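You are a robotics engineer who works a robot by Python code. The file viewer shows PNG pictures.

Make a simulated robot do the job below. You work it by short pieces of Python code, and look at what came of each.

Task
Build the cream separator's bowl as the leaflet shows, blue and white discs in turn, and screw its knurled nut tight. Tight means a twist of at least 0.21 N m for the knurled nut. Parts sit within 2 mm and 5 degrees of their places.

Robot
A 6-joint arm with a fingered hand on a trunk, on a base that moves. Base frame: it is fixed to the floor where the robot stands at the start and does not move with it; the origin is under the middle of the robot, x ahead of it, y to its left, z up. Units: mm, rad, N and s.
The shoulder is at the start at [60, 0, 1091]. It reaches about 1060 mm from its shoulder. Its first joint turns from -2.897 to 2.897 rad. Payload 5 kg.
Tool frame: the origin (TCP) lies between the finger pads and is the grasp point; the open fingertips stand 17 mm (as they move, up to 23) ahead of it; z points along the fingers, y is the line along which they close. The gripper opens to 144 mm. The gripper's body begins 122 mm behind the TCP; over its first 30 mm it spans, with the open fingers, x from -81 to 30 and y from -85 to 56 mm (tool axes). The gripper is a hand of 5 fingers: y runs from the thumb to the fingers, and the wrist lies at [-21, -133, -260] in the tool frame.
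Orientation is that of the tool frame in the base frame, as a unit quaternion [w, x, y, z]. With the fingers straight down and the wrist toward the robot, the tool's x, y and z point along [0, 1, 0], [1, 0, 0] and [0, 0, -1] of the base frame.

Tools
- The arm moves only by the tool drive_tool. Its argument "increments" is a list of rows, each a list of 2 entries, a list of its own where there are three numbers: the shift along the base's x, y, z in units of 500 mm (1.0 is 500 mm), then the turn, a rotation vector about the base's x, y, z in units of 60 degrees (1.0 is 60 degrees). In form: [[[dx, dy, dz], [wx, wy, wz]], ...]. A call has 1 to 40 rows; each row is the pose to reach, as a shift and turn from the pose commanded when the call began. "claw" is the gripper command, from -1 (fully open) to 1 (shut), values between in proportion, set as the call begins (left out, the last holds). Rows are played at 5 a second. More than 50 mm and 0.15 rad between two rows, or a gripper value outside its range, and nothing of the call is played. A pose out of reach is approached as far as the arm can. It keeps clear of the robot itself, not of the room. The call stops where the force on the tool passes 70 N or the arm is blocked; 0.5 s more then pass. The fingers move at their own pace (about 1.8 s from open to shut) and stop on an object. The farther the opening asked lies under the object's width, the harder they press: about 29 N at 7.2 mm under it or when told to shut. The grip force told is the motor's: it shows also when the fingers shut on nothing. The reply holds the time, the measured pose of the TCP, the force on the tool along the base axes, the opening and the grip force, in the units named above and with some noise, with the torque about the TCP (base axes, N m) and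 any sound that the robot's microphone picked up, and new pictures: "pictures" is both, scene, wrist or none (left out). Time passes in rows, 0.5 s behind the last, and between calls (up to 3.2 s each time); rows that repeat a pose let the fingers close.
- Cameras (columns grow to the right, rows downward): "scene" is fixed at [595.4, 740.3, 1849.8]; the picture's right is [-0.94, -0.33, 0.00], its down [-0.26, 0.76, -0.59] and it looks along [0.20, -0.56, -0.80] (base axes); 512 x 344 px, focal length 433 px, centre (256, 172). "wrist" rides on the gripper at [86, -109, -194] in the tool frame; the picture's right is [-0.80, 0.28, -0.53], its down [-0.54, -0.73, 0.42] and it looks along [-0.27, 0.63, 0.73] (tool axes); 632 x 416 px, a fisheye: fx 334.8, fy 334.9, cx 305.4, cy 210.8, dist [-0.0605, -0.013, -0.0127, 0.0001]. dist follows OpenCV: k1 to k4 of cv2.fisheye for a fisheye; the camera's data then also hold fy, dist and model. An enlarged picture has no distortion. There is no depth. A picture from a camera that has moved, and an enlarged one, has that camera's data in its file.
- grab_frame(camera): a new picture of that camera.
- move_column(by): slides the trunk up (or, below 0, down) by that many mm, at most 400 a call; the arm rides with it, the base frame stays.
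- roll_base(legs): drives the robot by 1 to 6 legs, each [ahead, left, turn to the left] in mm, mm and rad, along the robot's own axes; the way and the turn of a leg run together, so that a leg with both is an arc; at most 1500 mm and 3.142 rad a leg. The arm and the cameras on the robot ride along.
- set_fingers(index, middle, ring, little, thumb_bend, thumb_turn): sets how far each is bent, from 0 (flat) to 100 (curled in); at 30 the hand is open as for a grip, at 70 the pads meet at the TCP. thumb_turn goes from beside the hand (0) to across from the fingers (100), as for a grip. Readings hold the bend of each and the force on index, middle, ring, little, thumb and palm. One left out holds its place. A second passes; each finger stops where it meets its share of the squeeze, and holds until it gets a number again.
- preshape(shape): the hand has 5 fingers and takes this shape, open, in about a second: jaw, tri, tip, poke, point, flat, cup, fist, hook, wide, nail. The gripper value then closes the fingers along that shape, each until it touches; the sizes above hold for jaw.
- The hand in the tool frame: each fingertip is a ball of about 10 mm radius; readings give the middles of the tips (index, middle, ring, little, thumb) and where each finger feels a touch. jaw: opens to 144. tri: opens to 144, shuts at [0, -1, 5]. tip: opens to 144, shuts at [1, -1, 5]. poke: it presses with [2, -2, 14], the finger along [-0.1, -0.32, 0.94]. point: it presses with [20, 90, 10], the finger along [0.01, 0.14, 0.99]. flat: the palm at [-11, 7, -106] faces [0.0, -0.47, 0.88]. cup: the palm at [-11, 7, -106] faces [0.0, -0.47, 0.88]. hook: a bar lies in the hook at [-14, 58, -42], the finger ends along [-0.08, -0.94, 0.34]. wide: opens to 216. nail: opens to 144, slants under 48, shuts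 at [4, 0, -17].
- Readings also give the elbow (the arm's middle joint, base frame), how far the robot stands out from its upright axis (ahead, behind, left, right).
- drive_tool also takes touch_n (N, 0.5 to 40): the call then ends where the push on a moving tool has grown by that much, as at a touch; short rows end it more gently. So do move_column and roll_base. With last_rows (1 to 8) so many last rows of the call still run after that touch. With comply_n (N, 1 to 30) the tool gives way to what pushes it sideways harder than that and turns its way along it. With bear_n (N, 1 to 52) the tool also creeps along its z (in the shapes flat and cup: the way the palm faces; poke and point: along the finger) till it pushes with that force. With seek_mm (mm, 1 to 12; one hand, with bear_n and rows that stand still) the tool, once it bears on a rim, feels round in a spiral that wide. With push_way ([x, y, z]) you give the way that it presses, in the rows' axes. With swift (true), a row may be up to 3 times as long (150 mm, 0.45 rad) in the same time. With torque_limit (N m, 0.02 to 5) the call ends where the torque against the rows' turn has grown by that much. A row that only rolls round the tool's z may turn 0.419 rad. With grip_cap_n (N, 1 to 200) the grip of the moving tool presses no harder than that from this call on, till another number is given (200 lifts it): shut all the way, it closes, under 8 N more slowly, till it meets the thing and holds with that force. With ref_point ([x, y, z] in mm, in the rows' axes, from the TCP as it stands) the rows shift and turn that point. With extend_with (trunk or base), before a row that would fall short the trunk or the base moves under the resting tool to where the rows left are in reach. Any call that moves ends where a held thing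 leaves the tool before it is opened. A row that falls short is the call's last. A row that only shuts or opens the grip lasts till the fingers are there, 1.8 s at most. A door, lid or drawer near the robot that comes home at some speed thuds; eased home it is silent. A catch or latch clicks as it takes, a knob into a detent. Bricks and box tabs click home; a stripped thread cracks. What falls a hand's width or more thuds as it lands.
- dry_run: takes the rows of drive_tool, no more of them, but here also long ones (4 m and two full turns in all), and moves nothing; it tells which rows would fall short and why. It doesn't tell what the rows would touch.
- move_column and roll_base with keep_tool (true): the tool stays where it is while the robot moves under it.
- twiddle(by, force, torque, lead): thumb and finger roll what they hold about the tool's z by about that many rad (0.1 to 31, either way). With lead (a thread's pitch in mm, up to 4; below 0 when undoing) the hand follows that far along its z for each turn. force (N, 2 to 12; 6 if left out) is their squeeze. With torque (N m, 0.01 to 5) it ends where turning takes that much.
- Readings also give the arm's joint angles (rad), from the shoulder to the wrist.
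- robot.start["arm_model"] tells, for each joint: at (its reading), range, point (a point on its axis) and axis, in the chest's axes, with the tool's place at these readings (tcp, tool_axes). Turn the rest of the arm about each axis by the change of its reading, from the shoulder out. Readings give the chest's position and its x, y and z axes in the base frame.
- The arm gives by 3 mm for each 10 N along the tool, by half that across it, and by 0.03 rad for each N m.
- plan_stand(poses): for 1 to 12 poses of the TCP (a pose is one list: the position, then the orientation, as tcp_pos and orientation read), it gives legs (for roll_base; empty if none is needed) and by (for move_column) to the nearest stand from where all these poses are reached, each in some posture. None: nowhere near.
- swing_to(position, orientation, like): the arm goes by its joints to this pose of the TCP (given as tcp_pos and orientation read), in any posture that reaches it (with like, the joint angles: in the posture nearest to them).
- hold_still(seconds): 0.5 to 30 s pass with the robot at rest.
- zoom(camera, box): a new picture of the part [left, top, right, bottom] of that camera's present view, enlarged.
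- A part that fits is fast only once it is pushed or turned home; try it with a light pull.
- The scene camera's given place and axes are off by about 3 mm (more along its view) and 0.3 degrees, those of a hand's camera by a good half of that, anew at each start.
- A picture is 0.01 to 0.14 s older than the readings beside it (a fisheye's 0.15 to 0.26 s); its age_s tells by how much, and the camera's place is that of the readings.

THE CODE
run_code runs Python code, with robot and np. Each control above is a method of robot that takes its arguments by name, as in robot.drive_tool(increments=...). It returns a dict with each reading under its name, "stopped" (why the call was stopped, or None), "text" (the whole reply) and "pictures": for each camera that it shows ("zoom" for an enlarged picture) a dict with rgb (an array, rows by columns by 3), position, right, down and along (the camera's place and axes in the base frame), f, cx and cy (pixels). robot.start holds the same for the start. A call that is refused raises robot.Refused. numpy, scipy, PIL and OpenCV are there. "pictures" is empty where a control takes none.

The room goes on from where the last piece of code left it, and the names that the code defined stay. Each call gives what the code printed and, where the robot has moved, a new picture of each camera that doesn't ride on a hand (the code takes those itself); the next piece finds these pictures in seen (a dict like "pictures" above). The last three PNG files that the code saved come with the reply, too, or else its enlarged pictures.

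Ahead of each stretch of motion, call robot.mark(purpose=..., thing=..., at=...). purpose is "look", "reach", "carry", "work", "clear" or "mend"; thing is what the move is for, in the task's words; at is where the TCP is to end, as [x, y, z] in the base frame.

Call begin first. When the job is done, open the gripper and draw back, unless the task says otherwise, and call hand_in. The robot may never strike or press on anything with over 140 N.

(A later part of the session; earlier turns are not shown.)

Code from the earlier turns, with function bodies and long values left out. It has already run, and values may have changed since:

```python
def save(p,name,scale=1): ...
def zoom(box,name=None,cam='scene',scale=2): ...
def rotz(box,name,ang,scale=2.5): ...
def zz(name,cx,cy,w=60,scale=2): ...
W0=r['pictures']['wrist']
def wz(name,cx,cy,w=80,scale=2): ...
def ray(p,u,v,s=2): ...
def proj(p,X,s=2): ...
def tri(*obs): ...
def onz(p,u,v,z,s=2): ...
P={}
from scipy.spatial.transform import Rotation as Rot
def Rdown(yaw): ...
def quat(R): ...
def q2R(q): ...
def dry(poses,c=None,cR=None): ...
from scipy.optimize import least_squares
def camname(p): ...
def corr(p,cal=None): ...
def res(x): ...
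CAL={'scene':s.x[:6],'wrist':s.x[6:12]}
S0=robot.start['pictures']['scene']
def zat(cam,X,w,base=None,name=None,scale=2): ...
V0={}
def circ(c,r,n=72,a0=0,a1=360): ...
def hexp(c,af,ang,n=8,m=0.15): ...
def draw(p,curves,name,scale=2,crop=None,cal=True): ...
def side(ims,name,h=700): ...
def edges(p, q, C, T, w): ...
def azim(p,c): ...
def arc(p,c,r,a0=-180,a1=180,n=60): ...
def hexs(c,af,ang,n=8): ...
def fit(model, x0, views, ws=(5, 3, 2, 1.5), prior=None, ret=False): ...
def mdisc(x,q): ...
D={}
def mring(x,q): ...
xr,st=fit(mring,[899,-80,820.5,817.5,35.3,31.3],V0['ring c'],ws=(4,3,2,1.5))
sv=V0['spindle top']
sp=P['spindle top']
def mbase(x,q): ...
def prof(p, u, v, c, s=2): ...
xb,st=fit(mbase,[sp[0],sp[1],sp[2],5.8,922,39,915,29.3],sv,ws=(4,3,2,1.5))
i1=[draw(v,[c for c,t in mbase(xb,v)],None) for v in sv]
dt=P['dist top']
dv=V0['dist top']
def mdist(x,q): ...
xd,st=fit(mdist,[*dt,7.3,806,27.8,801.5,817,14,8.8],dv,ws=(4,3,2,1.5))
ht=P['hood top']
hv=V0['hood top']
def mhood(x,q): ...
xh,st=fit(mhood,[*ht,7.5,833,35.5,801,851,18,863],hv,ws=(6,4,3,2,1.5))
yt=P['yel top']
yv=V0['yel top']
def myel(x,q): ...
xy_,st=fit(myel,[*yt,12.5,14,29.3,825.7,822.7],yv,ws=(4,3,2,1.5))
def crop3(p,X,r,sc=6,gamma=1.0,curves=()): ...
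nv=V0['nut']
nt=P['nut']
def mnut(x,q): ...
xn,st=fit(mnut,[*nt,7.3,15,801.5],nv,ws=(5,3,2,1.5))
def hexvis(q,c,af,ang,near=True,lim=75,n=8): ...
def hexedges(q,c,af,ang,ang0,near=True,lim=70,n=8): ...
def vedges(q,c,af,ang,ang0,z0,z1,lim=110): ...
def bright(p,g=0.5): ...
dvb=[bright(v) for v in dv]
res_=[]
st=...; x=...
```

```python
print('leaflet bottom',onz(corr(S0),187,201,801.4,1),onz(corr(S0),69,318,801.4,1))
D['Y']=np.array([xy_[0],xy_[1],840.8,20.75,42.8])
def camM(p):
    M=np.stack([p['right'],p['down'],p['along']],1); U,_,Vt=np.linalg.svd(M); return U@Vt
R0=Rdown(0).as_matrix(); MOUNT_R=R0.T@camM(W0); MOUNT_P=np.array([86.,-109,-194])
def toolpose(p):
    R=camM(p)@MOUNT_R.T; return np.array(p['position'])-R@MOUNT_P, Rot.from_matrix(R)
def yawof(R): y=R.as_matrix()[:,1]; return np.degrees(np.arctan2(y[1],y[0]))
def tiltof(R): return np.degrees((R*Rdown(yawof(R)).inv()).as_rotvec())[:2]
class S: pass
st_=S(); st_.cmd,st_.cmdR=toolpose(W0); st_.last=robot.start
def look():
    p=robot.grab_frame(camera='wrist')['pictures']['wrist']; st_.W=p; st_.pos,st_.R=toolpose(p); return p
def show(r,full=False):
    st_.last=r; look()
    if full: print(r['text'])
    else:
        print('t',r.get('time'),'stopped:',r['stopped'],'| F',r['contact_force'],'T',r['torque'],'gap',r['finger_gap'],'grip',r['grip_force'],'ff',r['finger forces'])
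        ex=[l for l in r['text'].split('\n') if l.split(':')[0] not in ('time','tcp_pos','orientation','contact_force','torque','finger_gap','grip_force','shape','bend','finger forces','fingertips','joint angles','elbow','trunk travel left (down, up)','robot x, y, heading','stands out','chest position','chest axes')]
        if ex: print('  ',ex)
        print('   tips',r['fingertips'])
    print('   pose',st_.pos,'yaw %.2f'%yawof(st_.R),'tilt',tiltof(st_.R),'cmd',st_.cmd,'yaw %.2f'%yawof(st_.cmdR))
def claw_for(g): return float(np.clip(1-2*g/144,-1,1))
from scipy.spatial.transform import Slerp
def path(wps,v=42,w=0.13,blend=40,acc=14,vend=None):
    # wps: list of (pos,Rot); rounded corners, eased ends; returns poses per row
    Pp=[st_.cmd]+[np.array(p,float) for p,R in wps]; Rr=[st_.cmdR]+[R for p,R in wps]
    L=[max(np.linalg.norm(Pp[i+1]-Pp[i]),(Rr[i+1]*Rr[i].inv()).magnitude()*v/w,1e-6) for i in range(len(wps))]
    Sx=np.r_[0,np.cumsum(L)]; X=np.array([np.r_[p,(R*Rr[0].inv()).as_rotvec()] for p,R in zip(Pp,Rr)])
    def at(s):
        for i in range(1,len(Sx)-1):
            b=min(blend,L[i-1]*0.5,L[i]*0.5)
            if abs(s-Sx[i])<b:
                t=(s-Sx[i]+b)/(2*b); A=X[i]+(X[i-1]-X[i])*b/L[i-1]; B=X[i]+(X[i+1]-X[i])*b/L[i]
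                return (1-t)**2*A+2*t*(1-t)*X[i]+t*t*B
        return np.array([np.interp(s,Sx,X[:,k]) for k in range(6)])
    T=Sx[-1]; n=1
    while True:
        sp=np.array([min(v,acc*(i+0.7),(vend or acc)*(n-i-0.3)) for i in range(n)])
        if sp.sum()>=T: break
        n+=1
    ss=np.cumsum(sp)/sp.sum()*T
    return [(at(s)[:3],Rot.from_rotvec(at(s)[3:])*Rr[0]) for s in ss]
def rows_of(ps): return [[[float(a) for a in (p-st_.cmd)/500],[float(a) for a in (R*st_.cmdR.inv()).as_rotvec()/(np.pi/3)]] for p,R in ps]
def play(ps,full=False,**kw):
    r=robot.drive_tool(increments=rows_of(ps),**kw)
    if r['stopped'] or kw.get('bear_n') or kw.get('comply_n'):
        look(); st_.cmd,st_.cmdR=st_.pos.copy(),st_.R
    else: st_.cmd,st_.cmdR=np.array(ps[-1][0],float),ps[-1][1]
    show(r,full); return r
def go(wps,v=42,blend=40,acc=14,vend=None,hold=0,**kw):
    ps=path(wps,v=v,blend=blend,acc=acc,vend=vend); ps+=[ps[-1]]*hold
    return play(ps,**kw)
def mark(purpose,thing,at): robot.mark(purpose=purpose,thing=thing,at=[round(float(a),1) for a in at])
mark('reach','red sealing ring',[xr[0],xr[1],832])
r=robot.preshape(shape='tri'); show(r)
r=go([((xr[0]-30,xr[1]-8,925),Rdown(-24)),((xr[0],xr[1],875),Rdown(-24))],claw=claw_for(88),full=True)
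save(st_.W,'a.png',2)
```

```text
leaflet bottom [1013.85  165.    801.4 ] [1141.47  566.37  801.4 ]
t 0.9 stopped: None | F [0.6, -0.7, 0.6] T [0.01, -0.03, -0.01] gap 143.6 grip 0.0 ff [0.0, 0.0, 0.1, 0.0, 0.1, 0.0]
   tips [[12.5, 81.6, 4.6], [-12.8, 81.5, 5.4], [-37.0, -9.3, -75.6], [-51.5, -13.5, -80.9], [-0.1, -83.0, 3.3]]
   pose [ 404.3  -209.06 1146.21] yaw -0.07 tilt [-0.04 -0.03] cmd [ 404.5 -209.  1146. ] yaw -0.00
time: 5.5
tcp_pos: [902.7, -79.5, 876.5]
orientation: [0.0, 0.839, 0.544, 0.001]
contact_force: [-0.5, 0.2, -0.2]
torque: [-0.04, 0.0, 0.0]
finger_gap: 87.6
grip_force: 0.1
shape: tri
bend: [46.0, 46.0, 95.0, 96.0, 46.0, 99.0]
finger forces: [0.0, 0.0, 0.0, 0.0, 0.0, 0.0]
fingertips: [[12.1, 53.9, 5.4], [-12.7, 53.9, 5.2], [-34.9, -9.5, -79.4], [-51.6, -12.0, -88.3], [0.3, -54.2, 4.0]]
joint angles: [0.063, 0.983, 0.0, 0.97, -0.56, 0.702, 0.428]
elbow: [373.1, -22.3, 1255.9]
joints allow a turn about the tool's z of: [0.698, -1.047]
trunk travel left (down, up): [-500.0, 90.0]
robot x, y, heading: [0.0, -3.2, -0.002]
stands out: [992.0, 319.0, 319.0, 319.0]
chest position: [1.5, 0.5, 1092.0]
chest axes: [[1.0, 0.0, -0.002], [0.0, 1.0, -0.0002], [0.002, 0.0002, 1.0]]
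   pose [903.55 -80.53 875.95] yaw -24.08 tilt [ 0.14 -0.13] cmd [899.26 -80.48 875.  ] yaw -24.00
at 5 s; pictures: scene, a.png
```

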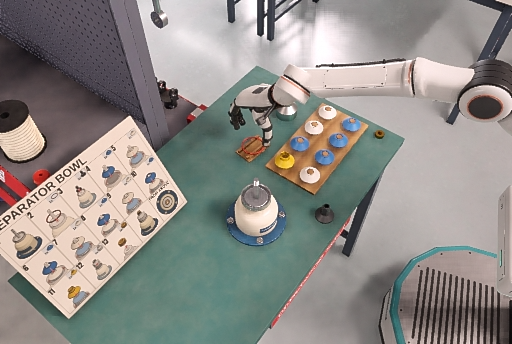

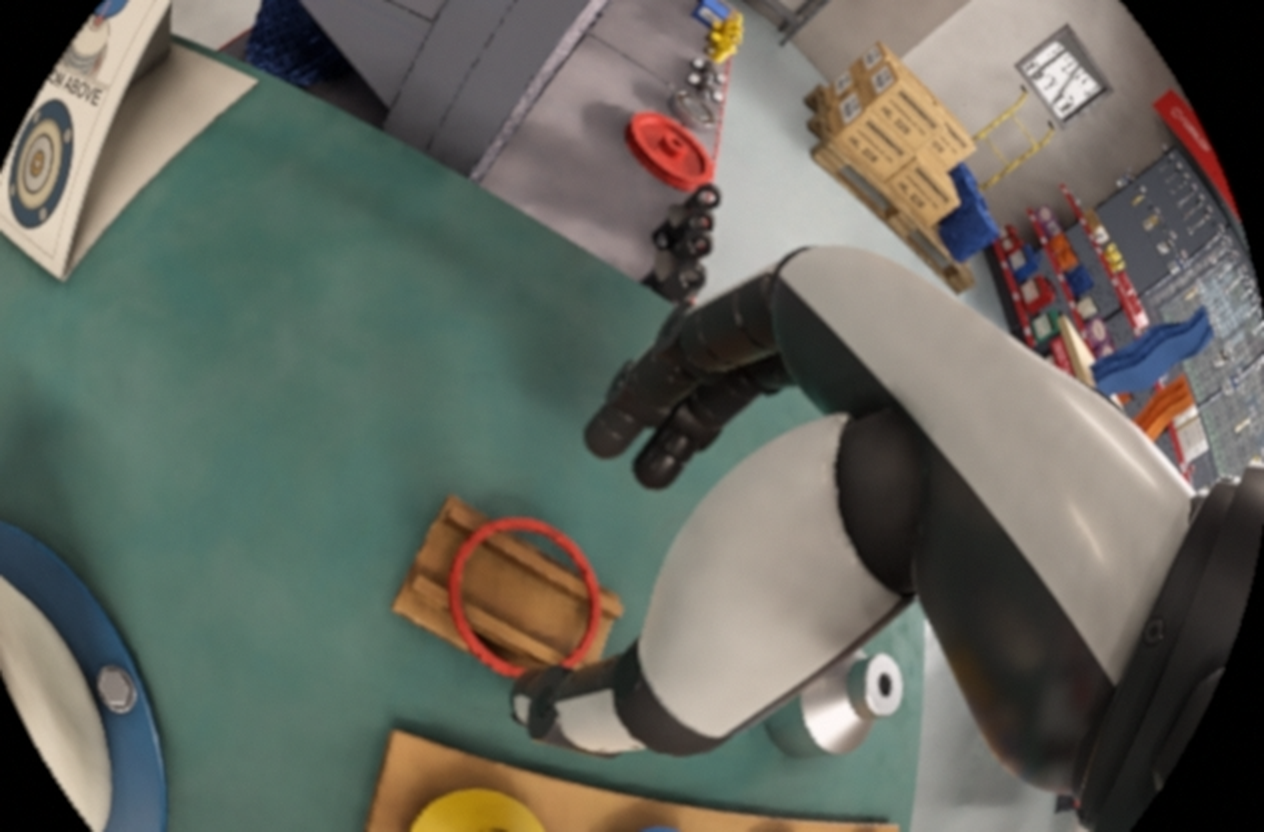

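```python
W1=look(); print(st_.pos,yawof(st_.R),tiltof(st_.R))
V1={}
for k,X in [('ring c',P['ring c']),('hood top',P['hood top']),('yel top',P['yel top']-[-20,0,20]),('bolt',np.array([837.,93,817]))]:
    V1[k]=zat('wrist',X,105,W1)
    print(V1[k]['position'],V1[k]['f'])
side([draw(V1['ring c'],[c for c,t in mring(xr,V1['ring c'])],None),draw(V1['hood top'],[c for c,t in mhood(xh,V1['hood top'])],None)],'a.png',900)
side([draw(V1['yel top'],[c for c,t in myel(xy_,V1['yel top'])],None),draw(V1['bolt'],[],None)],'b.png',900)
s1=zat('scene',st_.pos-[0,0,20],70,name='c')
```

```text
[903.55 -80.53 875.95] -24.08450117575938 [ 0.14 -0.13]
[ 838.7   42.  1070.1] 1731.4
[ 838.7   42.  1070.1] 1194.7
[ 838.7   42.  1070.1] 1343.4
[ 838.7   42.  1070.1] 344.1
at 5 s; pictures: a.png, b.png, c.png
```

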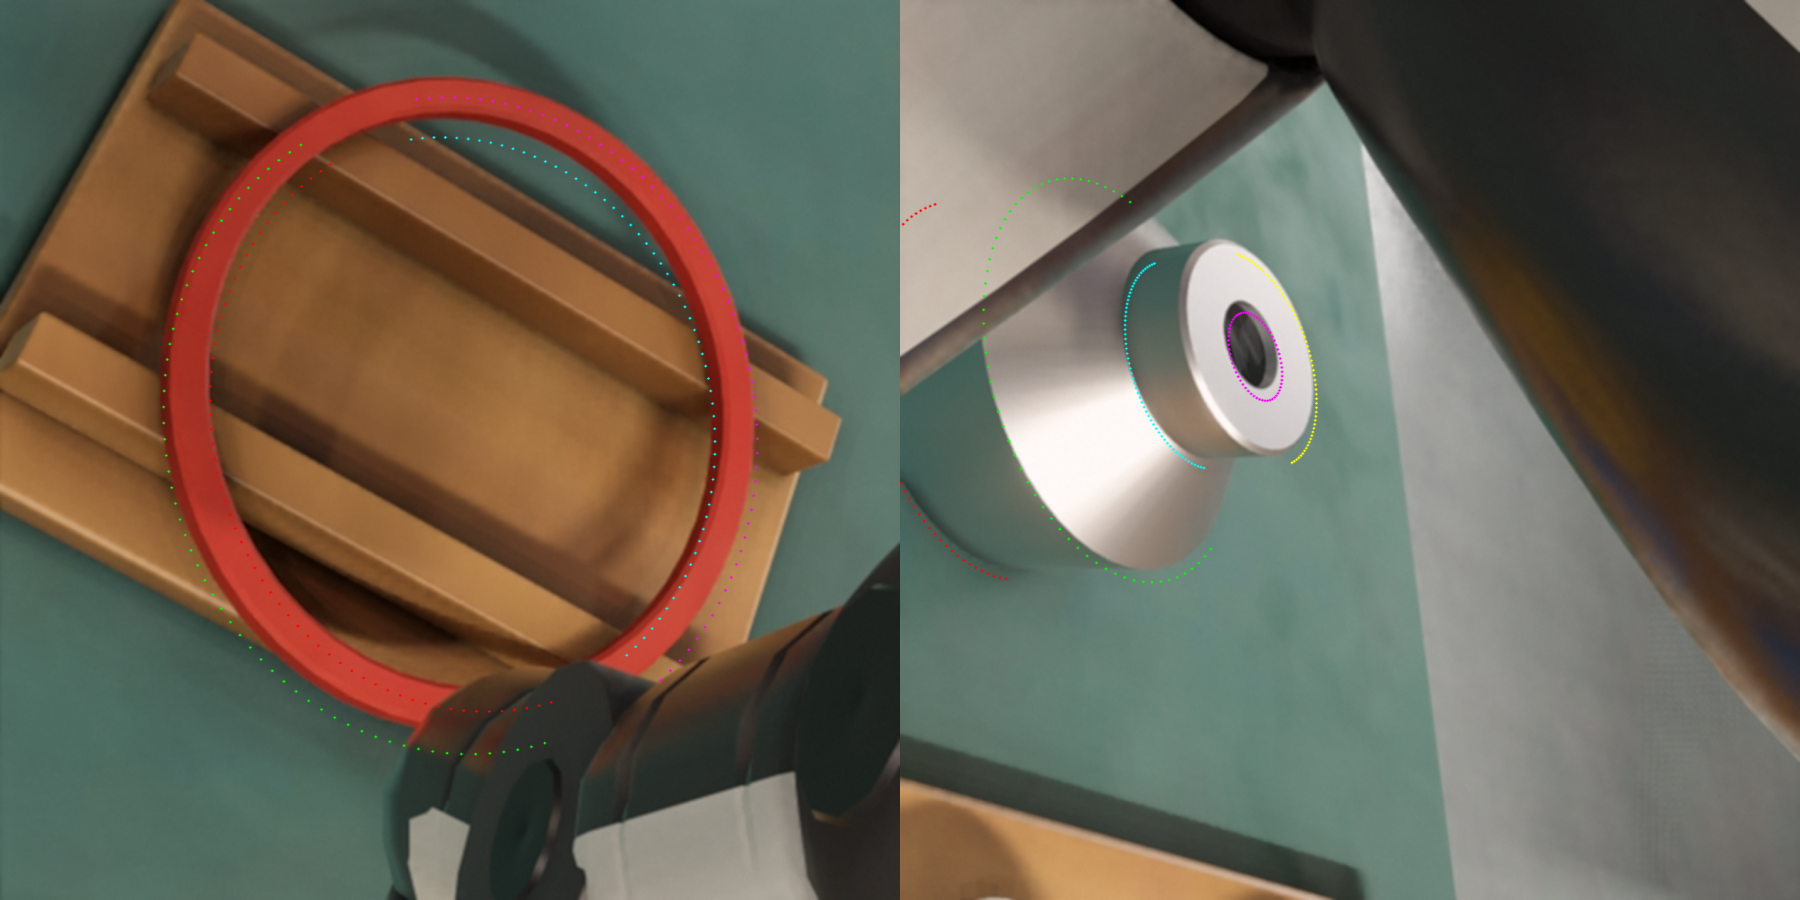

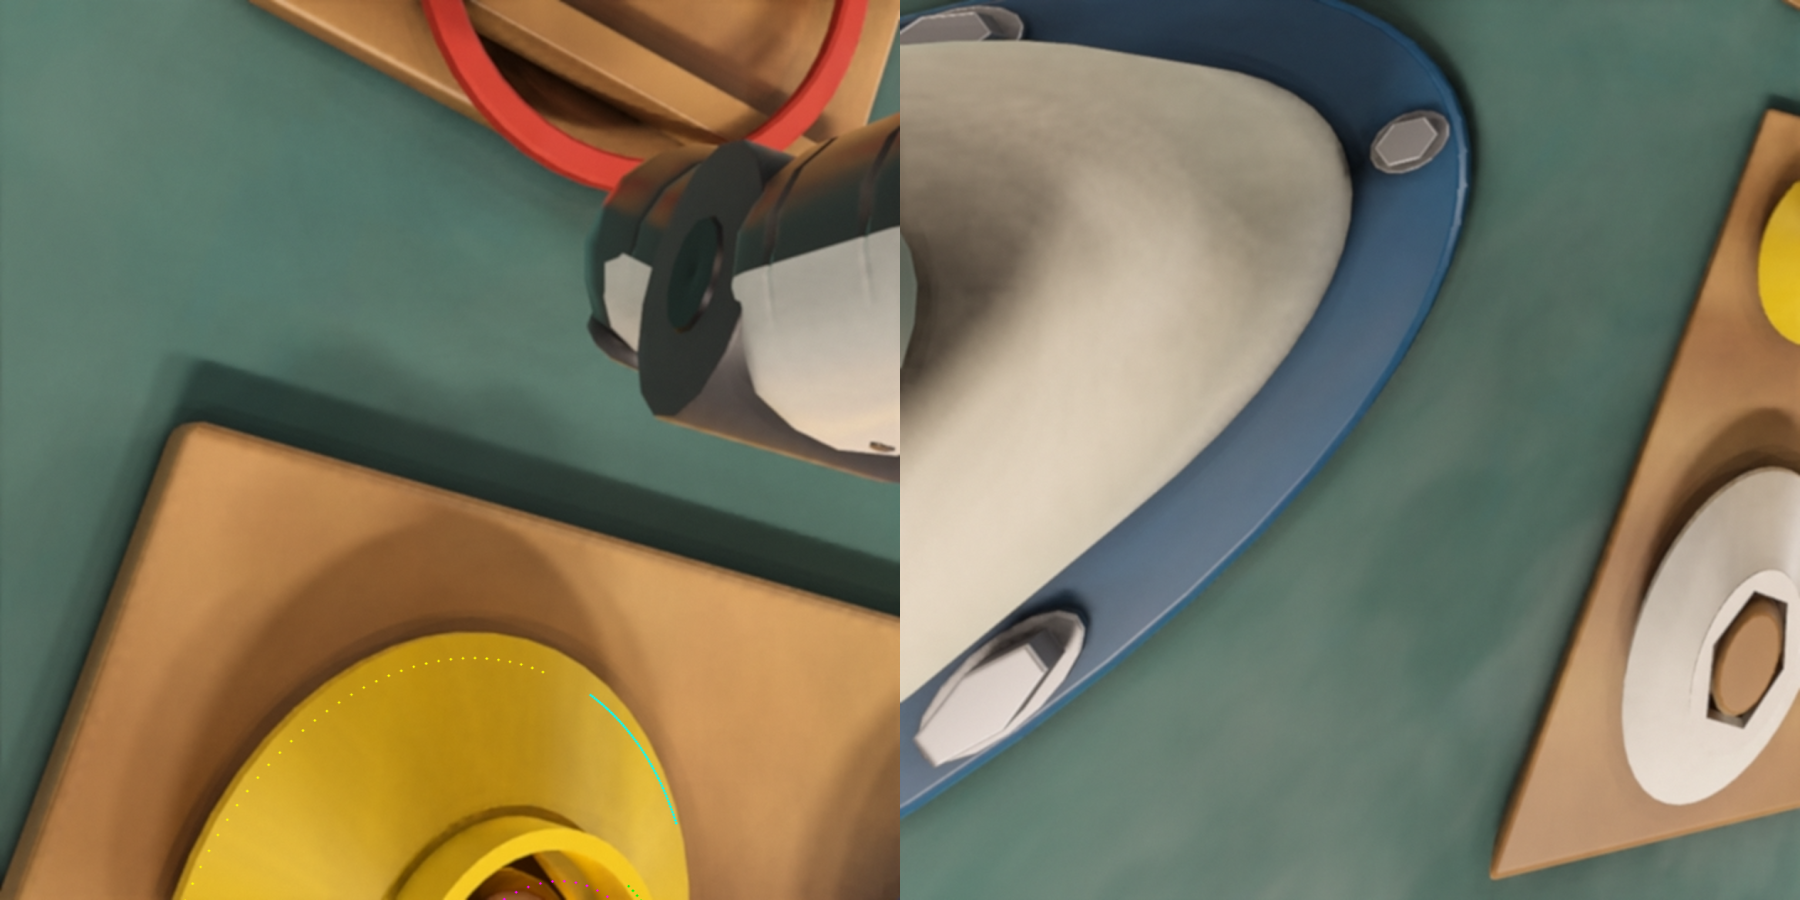

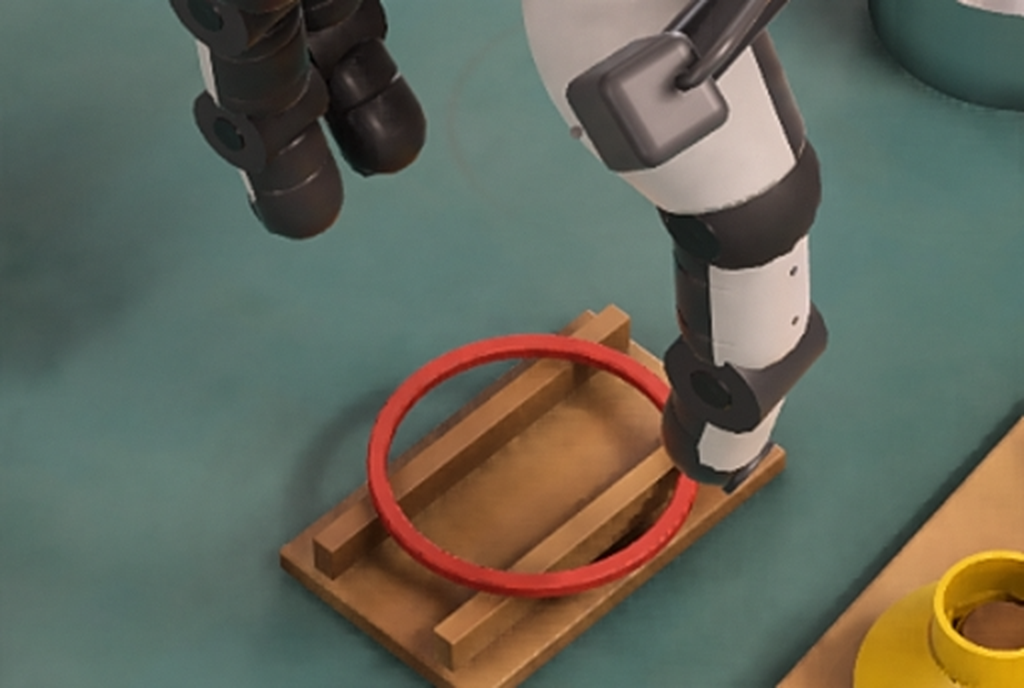

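```python
# objects: key -> position (x,y,ztop) ; shape fixed relative to position, with a common scale
def sh_disc(c,q,ang,s=1): return [hexs(c,20.75*s,ang,5),arc(q,c-[0,0,15.1*s],29.3*s,95,265,20),arc(q,c-[0,0,18.1*s],29.3*s,-85,85,20)]
def sh_ring(c,q,ang,s=1): 
    b=c-[0,0,3.34*s]; return [arc(q,c,35.23*s,100,260,20),arc(q,b,35.23*s,-80,80,20),arc(q,c,31.47*s,-80,80,20),arc(q,b,31.47*s,100,260,20)]
def sh_hood(c,q,ang,s=1): return [arc(q,c,7.24*s,n=24),arc(q,c-[0,0,30.96*s],35.39*s,-120,120,30),arc(q,c-[0,0,13.8*s],17.58*s,-80,80,20)]
def sh_yel(c,q,ang,s=1): return [arc(q,c,12.15*s,n=30),arc(q,c,13.97*s,100,260,15),arc(q,c-[0,0,28.6*s],29.3*s,-85,85,30)]
def sh_base(c,q,ang,s=1): return [arc(q,c,5.7*s,n=24),arc(q,c-[0,0,69.88*s],39.14*s,n=50)]
def sh_dist(c,q,ang,s=1): return [arc(q,c,7.16*s,n=24),arc(q,c-[0,0,44.52*s],26.87*s,-130,130,40)]
def sh_nut(c,q,ang,s=1): return [arc(q,c,7.27*s,n=30),arc(q,c,14.14*s,100,260,15)]
OBJ={k:[sh_disc,D[k][:3].copy(),D[k][4]] for k in ['W1','W2','W3','B1','B2','B3','B4']}
OBJ['ring c']=[sh_ring,xr[:3].copy(),0]; OBJ['hood top']=[sh_hood,xh[:3].copy(),0]; OBJ['yel top']=[sh_yel,xy_[:3].copy(),42.8]
OBJ['spindle top']=[sh_base,xb[:3].copy(),0]; OBJ['dist top']=[sh_dist,xd[:3].copy(),51.8]; OBJ['nut']=[sh_nut,xn[:3].copy(),0]
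OBS=[]; SC=1.0
def addobs(k,p,ws=(3,2,1.5),init=None):
    sh,c,ang=OBJ[k]; c0=c if init is None else init
    x,st,E=fit(lambda x,q:sh(x,q,ang,SC),c0,[p],ws=ws,prior=lambda x:(x-c)/20,ret=True)
    q=corr(p); Ek=[]
    for (C,T),(e,n,ok) in zip(sh(x,q,ang,SC),E[0]):
        ok=ok&(abs(((proj(q,C,1)-e)*n).sum(1))<0.8); Ek.append((e,n,ok))
    OBS.append((k,p,Ek)); return x-c,st
for k in OBJ:
    for p in V0[k]: addobs(k,p)
print(addobs('ring c',V1['ring c'],ws=(16,12,8,5,3,2)))
print(addobs('hood top',V1['hood top'],ws=(10,8,5,3,2)))
print(addobs('yel top',V1['yel top'],ws=(20,14,8,5,3,2)))
def bundle(apply=True):
    global CAL,SC
    ks=list(OBJ)
    def f(x,split=False):
        cal={'scene':x[:6],'wrist':x[6:12]}; s=1+x[12]/1000; X=x[13:].reshape(-1,3); out=[]
        for k,p,E in OBS:
            q=corr(p,cal); c=X[ks.index(k)]; mm=((c-q['position'])@q['along'])/p['f']
            o=np.concatenate([((proj(q,C,1)-e)*n).sum(1)[ok] for (C,T),(e,n,ok) in zip(OBJ[k][0](c,q,OBJ[k][2],s),E)])*mm
            out.append(o if split else o/0.1/np.sqrt(max(len(o),8)/8))
        if split: return out
        zs=np.array([X[ks.index(k)][2] for k in('W1','W2','W3','B1','B2','B3','B4')]); out.append((zs-zs.mean())/0.05)
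        out+=[x[:6]/[3,3,5,5,5,5],x[6:12]/[1.7,1.7,2.5,3,3,3],x[12:13]/10]
        return np.concatenate(out)
    x0=np.r_[CAL['scene'],CAL['wrist'],(SC-1)*1000,np.concatenate([OBJ[k][1] for k in ks])]
    s=least_squares(f,x0,method='lm',max_nfev=600); x=s.x; sd=np.sqrt(np.diag(np.linalg.inv(s.jac.T@s.jac)))
    print('scene',x[:6],'wrist',x[6:12],'scale',x[12]); print('sd',sd[:13])
    print('rms mm',[(k[:4],camname(p)[0],round(float(np.sqrt(np.mean(o**2))),2)) for (k,p,E),o in zip(OBS,f(x,True)) if np.sqrt(np.mean(o**2))>0.12])
    for k,X,e in zip(ks,x[13:].reshape(-1,3),sd[13:].reshape(-1,3)):
        if k in('ring c','spindle top','W1','B4','dist top'): print(k,X,'moved',X-OBJ[k][1],'sd',e)
        if apply: OBJ[k][1]=X
    if apply: CAL={'scene':x[:6],'wrist':x[6:12]}; SC=1+x[12]/1000
bundle()
side([draw(V1[k],[c for c,t in OBJ[k][0](OBJ[k][1],V1[k],0,SC)],None) for k in ('ring c','hood top','yel top')],'a.png',600)
```

```text
(array([2.11, 0.62, 0.54]), (0.27, 0.72, 79))
(array([2.03, 0.44, 0.02]), (0.02, 0.95, 64))
(array([2.56, 0.56, 0.28]), (0.03, 0.93, 29))
scene [-2.26 -2.56  1.86  5.47 -4.98  1.13] wrist [ 1.81  1.58  1.77 -1.27  0.54 -0.15] scale 1.9008724312820513
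sd [1.91 1.39 2.36 0.44 0.72 0.78 1.27 1.28 1.8  0.62 0.53 0.75 0.82]
rms mm [('spin', 's', 0.17), ('spin', 'w', 0.2)]
W1 [703.49 -27.29 839.21] moved [ 1.8  -2.4  -1.58] sd [1.23 1.14 1.83]
B4 [ 629.45 -267.7   839.22] moved [ 1.56 -2.84 -1.68] sd [1.06 1.01 1.83]
ring c [901.14 -83.06 819.88] moved [ 1.88 -2.58 -1.18] sd [1.15 1.09 1.84]
spindle top [806.94 154.42 991.02] moved [ 2.21 -2.13 -0.96] sd [1.36 1.25 1.85]
dist top [630.34  79.59 849.75] moved [ 1.68 -2.17 -1.62] sd [1.33 1.23 1.83]
at 5 s; pictures: a.png
```

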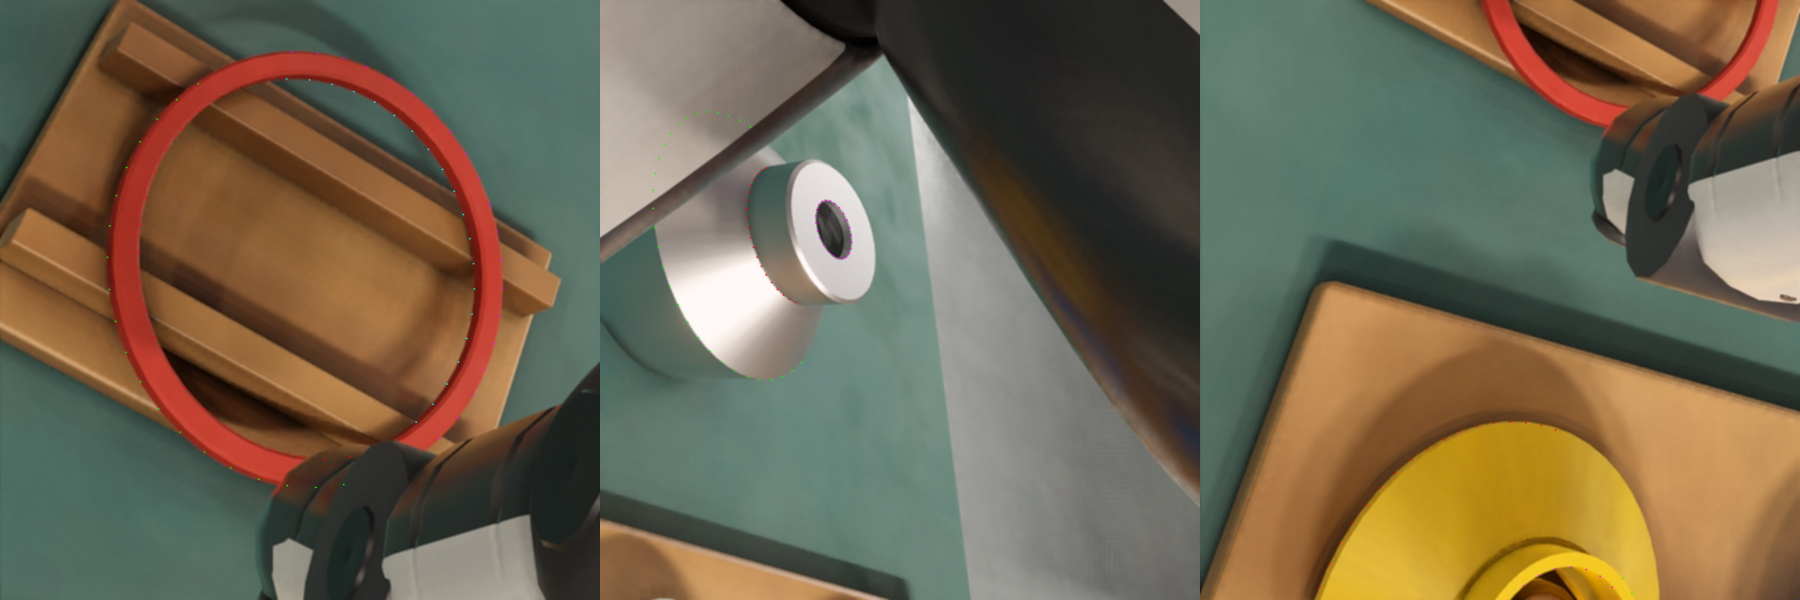

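```python
def tipsw(r=None):
    r=r or st_.last; return st_.pos+st_.R.apply(np.array(r['fingertips']))
T=tipsw(); print(T)
def sph(q,c,r,a0=0,a1=360,n=40,ref=(0,0,-1)):
    d=c-q['position']; d/=np.linalg.norm(d); e1=np.array(ref,float)-d*(d@ref); e1/=np.linalg.norm(e1); e2=np.cross(d,e1)
    a=np.radians(np.linspace(a0,a1,n)); return c+r*(np.outer(np.cos(a),e1)+np.outer(np.sin(a),e2)),-np.outer(np.sin(a),e1)+np.outer(np.cos(a),e2)
FT=[zat('scene',(T[0]+T[1])/2,40),zat('wrist',(T[0]+T[1])/2,80,W1),zat('scene',T[4],40),zat('wrist',T[4],80,W1)]
side([draw(v,[sph(corr(v),t,10)[0] for t in (T[0],T[1],T[4])],None) for v in FT[:2]],'a.png',750)
side([draw(v,[sph(corr(v),t,10)[0] for t in (T[0],T[1],T[4])],None) for v in FT[2:]],'b.png',750)
```

```text
[[ 957.71  -91.47  870.65]
 [ 947.58 -114.11  870.77]
 [ 880.46 -108.71  955.24]
 [ 871.34 -122.95  964.08]
 [ 854.2   -58.13  871.9 ]]
at 5 s; pictures: a.png, b.png
```

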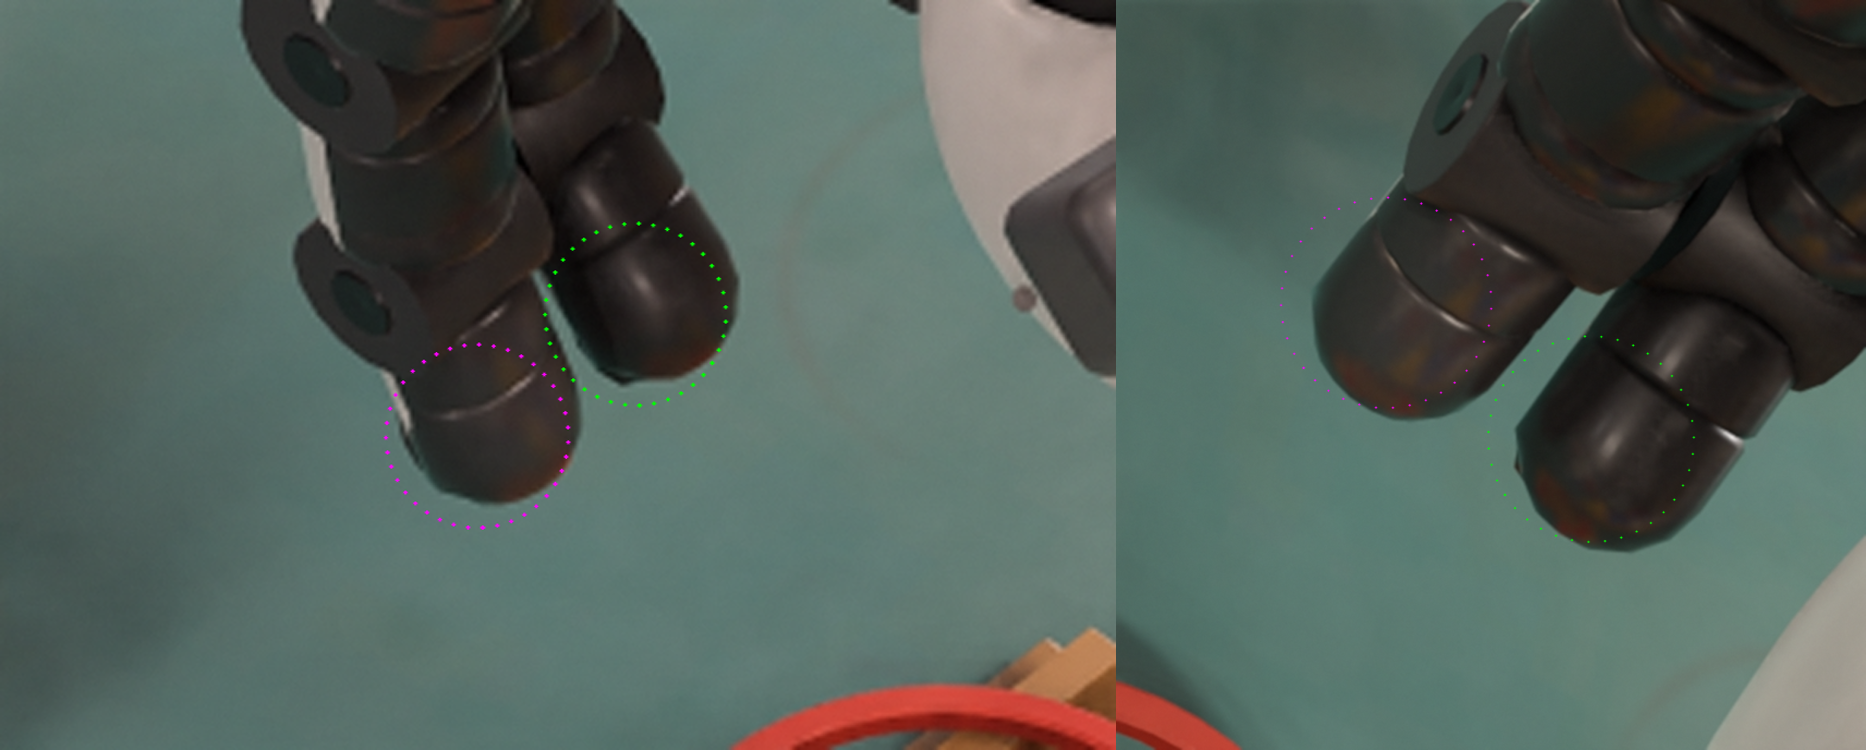

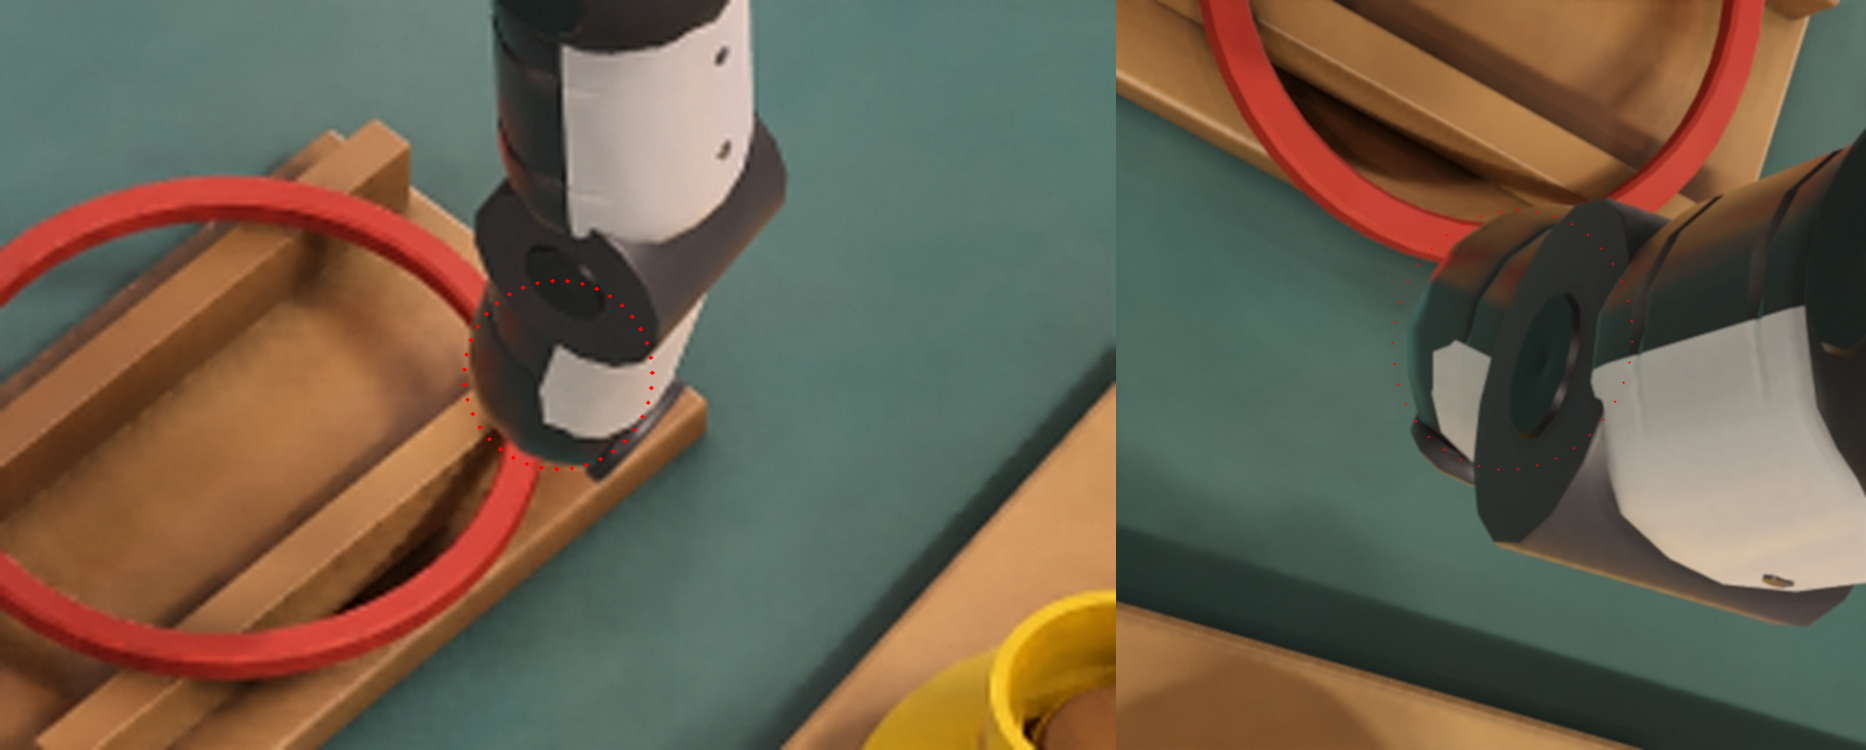

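```python
def fit_tip(t0,views,arcs,r0=9.2):
    def m(x,q):
        a=arcs[camname(q)]; return [sph(q,x[:3],x[3],*a,n=24)]
    return fit(m,[*t0,r0],views,ws=(14,10,7,5,3,2),ret=True)
arcs={'scene':(-30,100),'wrist':(-80,80)}
for sgn in (1,-1):
  a={'scene':(-30*sgn,100*sgn),'wrist':(-80,80)}
  out=[]
  for i in (0,1):
    x,st,E=fit_tip(T[i]+[-2,1,1],FT[:2],a); print(sgn,i,x,st,'diff',x[:3]-T[i],'tool',st_.R.inv().apply(x[:3]-st_.pos)); out.append(x)
  side([draw(v,[sph(corr(v),x[:3],x[3],*a[camname(v)])[0] for x in out],None) for v in FT[:2]],'a.png' if sgn>0 else 'b.png',750)
```

```text
1 0 [957.78 -95.97 868.49   9.67] (0.5, 0.65, 46) diff [ 0.08 -4.5  -2.15] tool [ 8.02 55.8   7.54]
1 1 [ 947.69 -118.75  868.68    9.63] (0.51, 0.6, 45) diff [ 0.11 -4.64 -2.1 ] tool [-16.89  55.89   7.29]
-1 0 [957.78 -95.97 868.49   9.67] (0.5, 0.65, 46) diff [ 0.08 -4.5  -2.15] tool [ 8.02 55.8   7.54]
-1 1 [ 947.69 -118.75  868.68    9.63] (0.51, 0.6, 45) diff [ 0.11 -4.64 -2.1 ] tool [-16.89  55.89   7.29]
at 5 s; pictures: a.png, b.png
```

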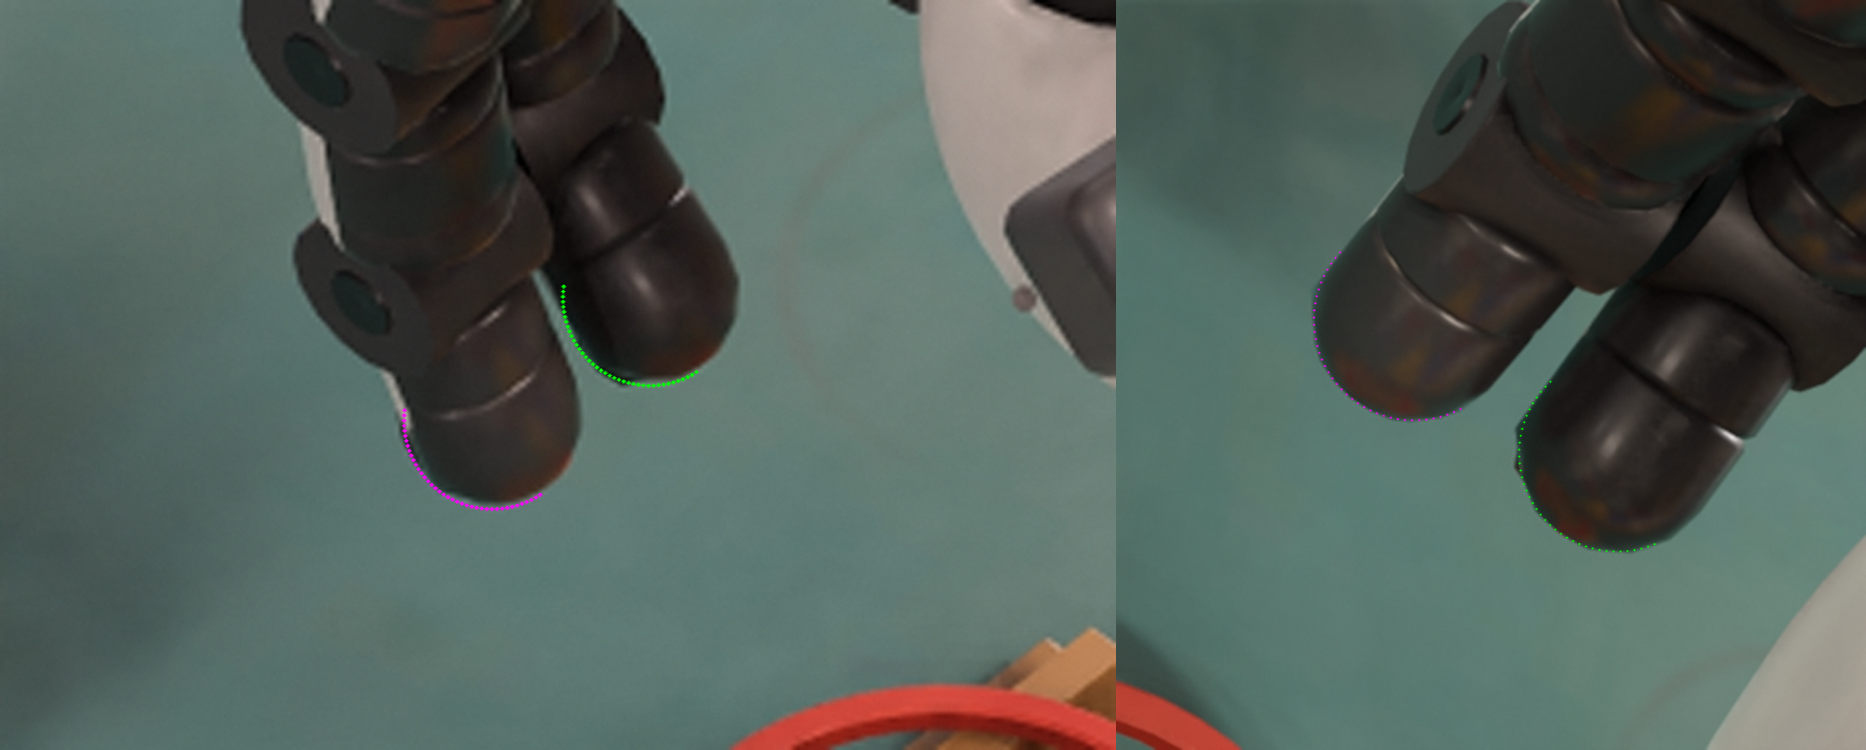

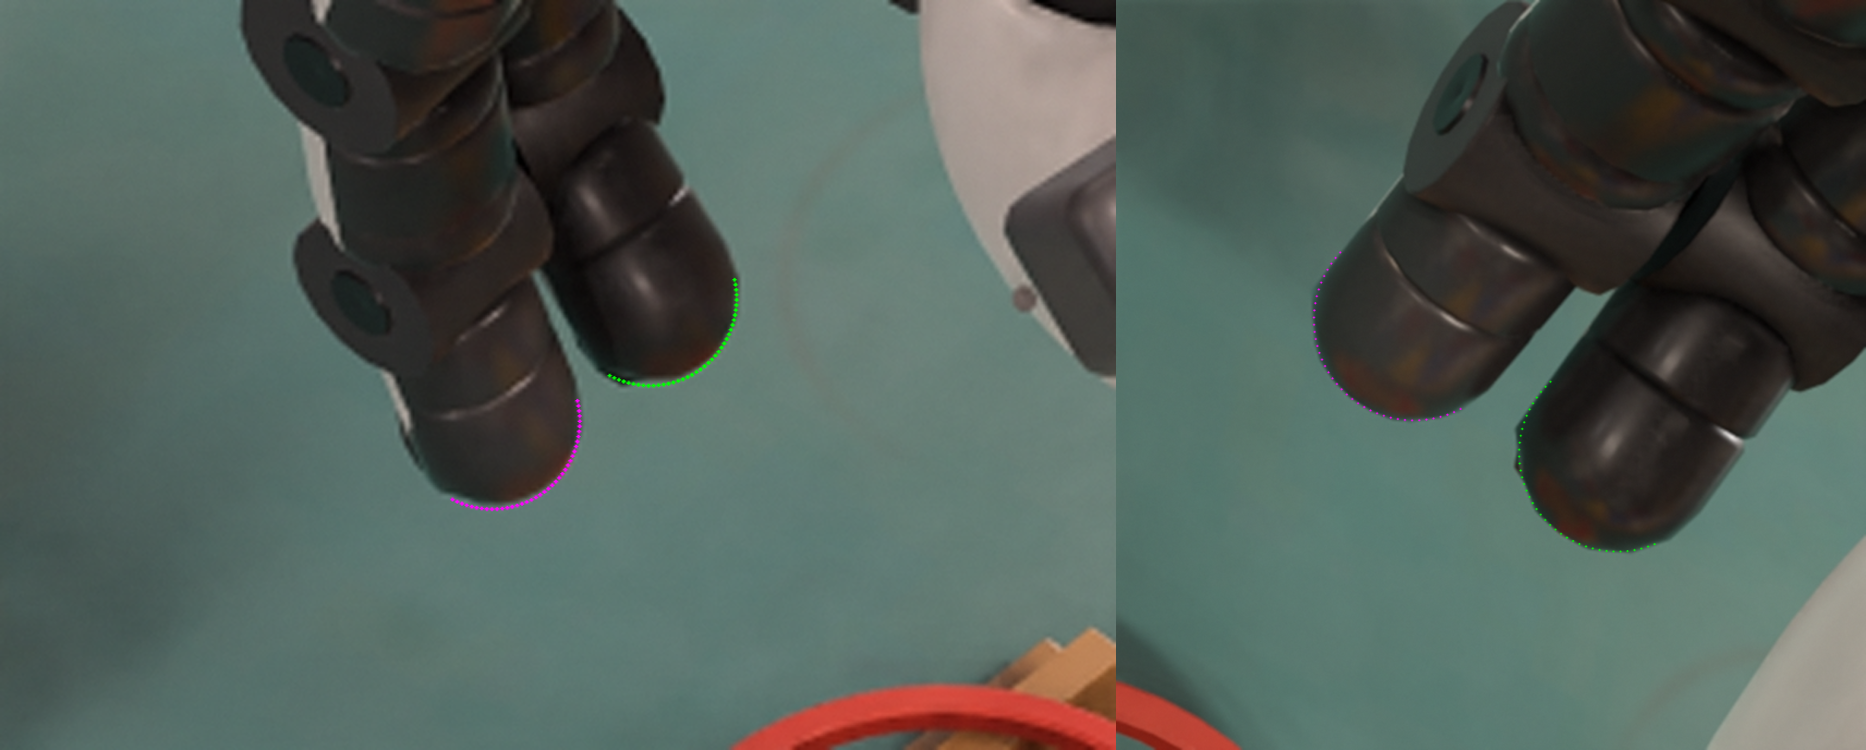

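```python
r=robot.hold_still(seconds=0.5); show(r,True)
W1b=st_.W
pp=zat('wrist',P['ring c'],105,W1b)
sh,c,ang=OBJ['ring c']
print(fit(lambda x,q:sh(x,q,ang,SC),c,[pp],ws=(12,8,5,3,2))[0]-c, pp['position'])
```

```text
time: 6.0
tcp_pos: [902.8, -79.6, 876.5]
orientation: [0.0, 0.84, 0.543, 0.001]
contact_force: [1.5, -0.2, 0.3]
mean force: [0.27, -0.01, 0.39]
torque: [0.0, 0.0, 0.03]
finger_gap: 87.6
grip_force: 0.0
shape: tri
bend: [46.0, 46.0, 95.0, 96.0, 46.0, 99.0]
finger forces: [0.1, 0.0, 0.0, 0.0, 0.0, 0.0]
fingertips: [[12.1, 53.9, 5.4], [-12.7, 53.9, 5.2], [-34.9, -9.5, -79.4], [-51.6, -12.0, -88.3], [0.3, -54.2, 4.0]]
joint angles: [0.063, 0.983, 0.0, 0.97, -0.56, 0.703, 0.428]
elbow: [373.1, -22.3, 1255.9]
trunk travel left (down, up): [-500.0, 90.0]
robot x, y, heading: [0.0, -3.2, -0.002]
stands out: [992.0, 319.0, 319.0, 319.0]
chest position: [1.6, 0.5, 1092.0]
chest axes: [[1.0, 0.0, -0.002], [0.0, 1.0, -0.0002], [0.002, 0.0002, 1.0]]
   pose [903.64 -80.52 875.94] yaw -24.09 tilt [ 0.14 -0.13] cmd [899.26 -80.48 875.  ] yaw -24.00
[-0.21  0.33 -0.31] [ 838.8   42.  1070.1]
at 6 s; pictures: scene, 082_zoom.png
```

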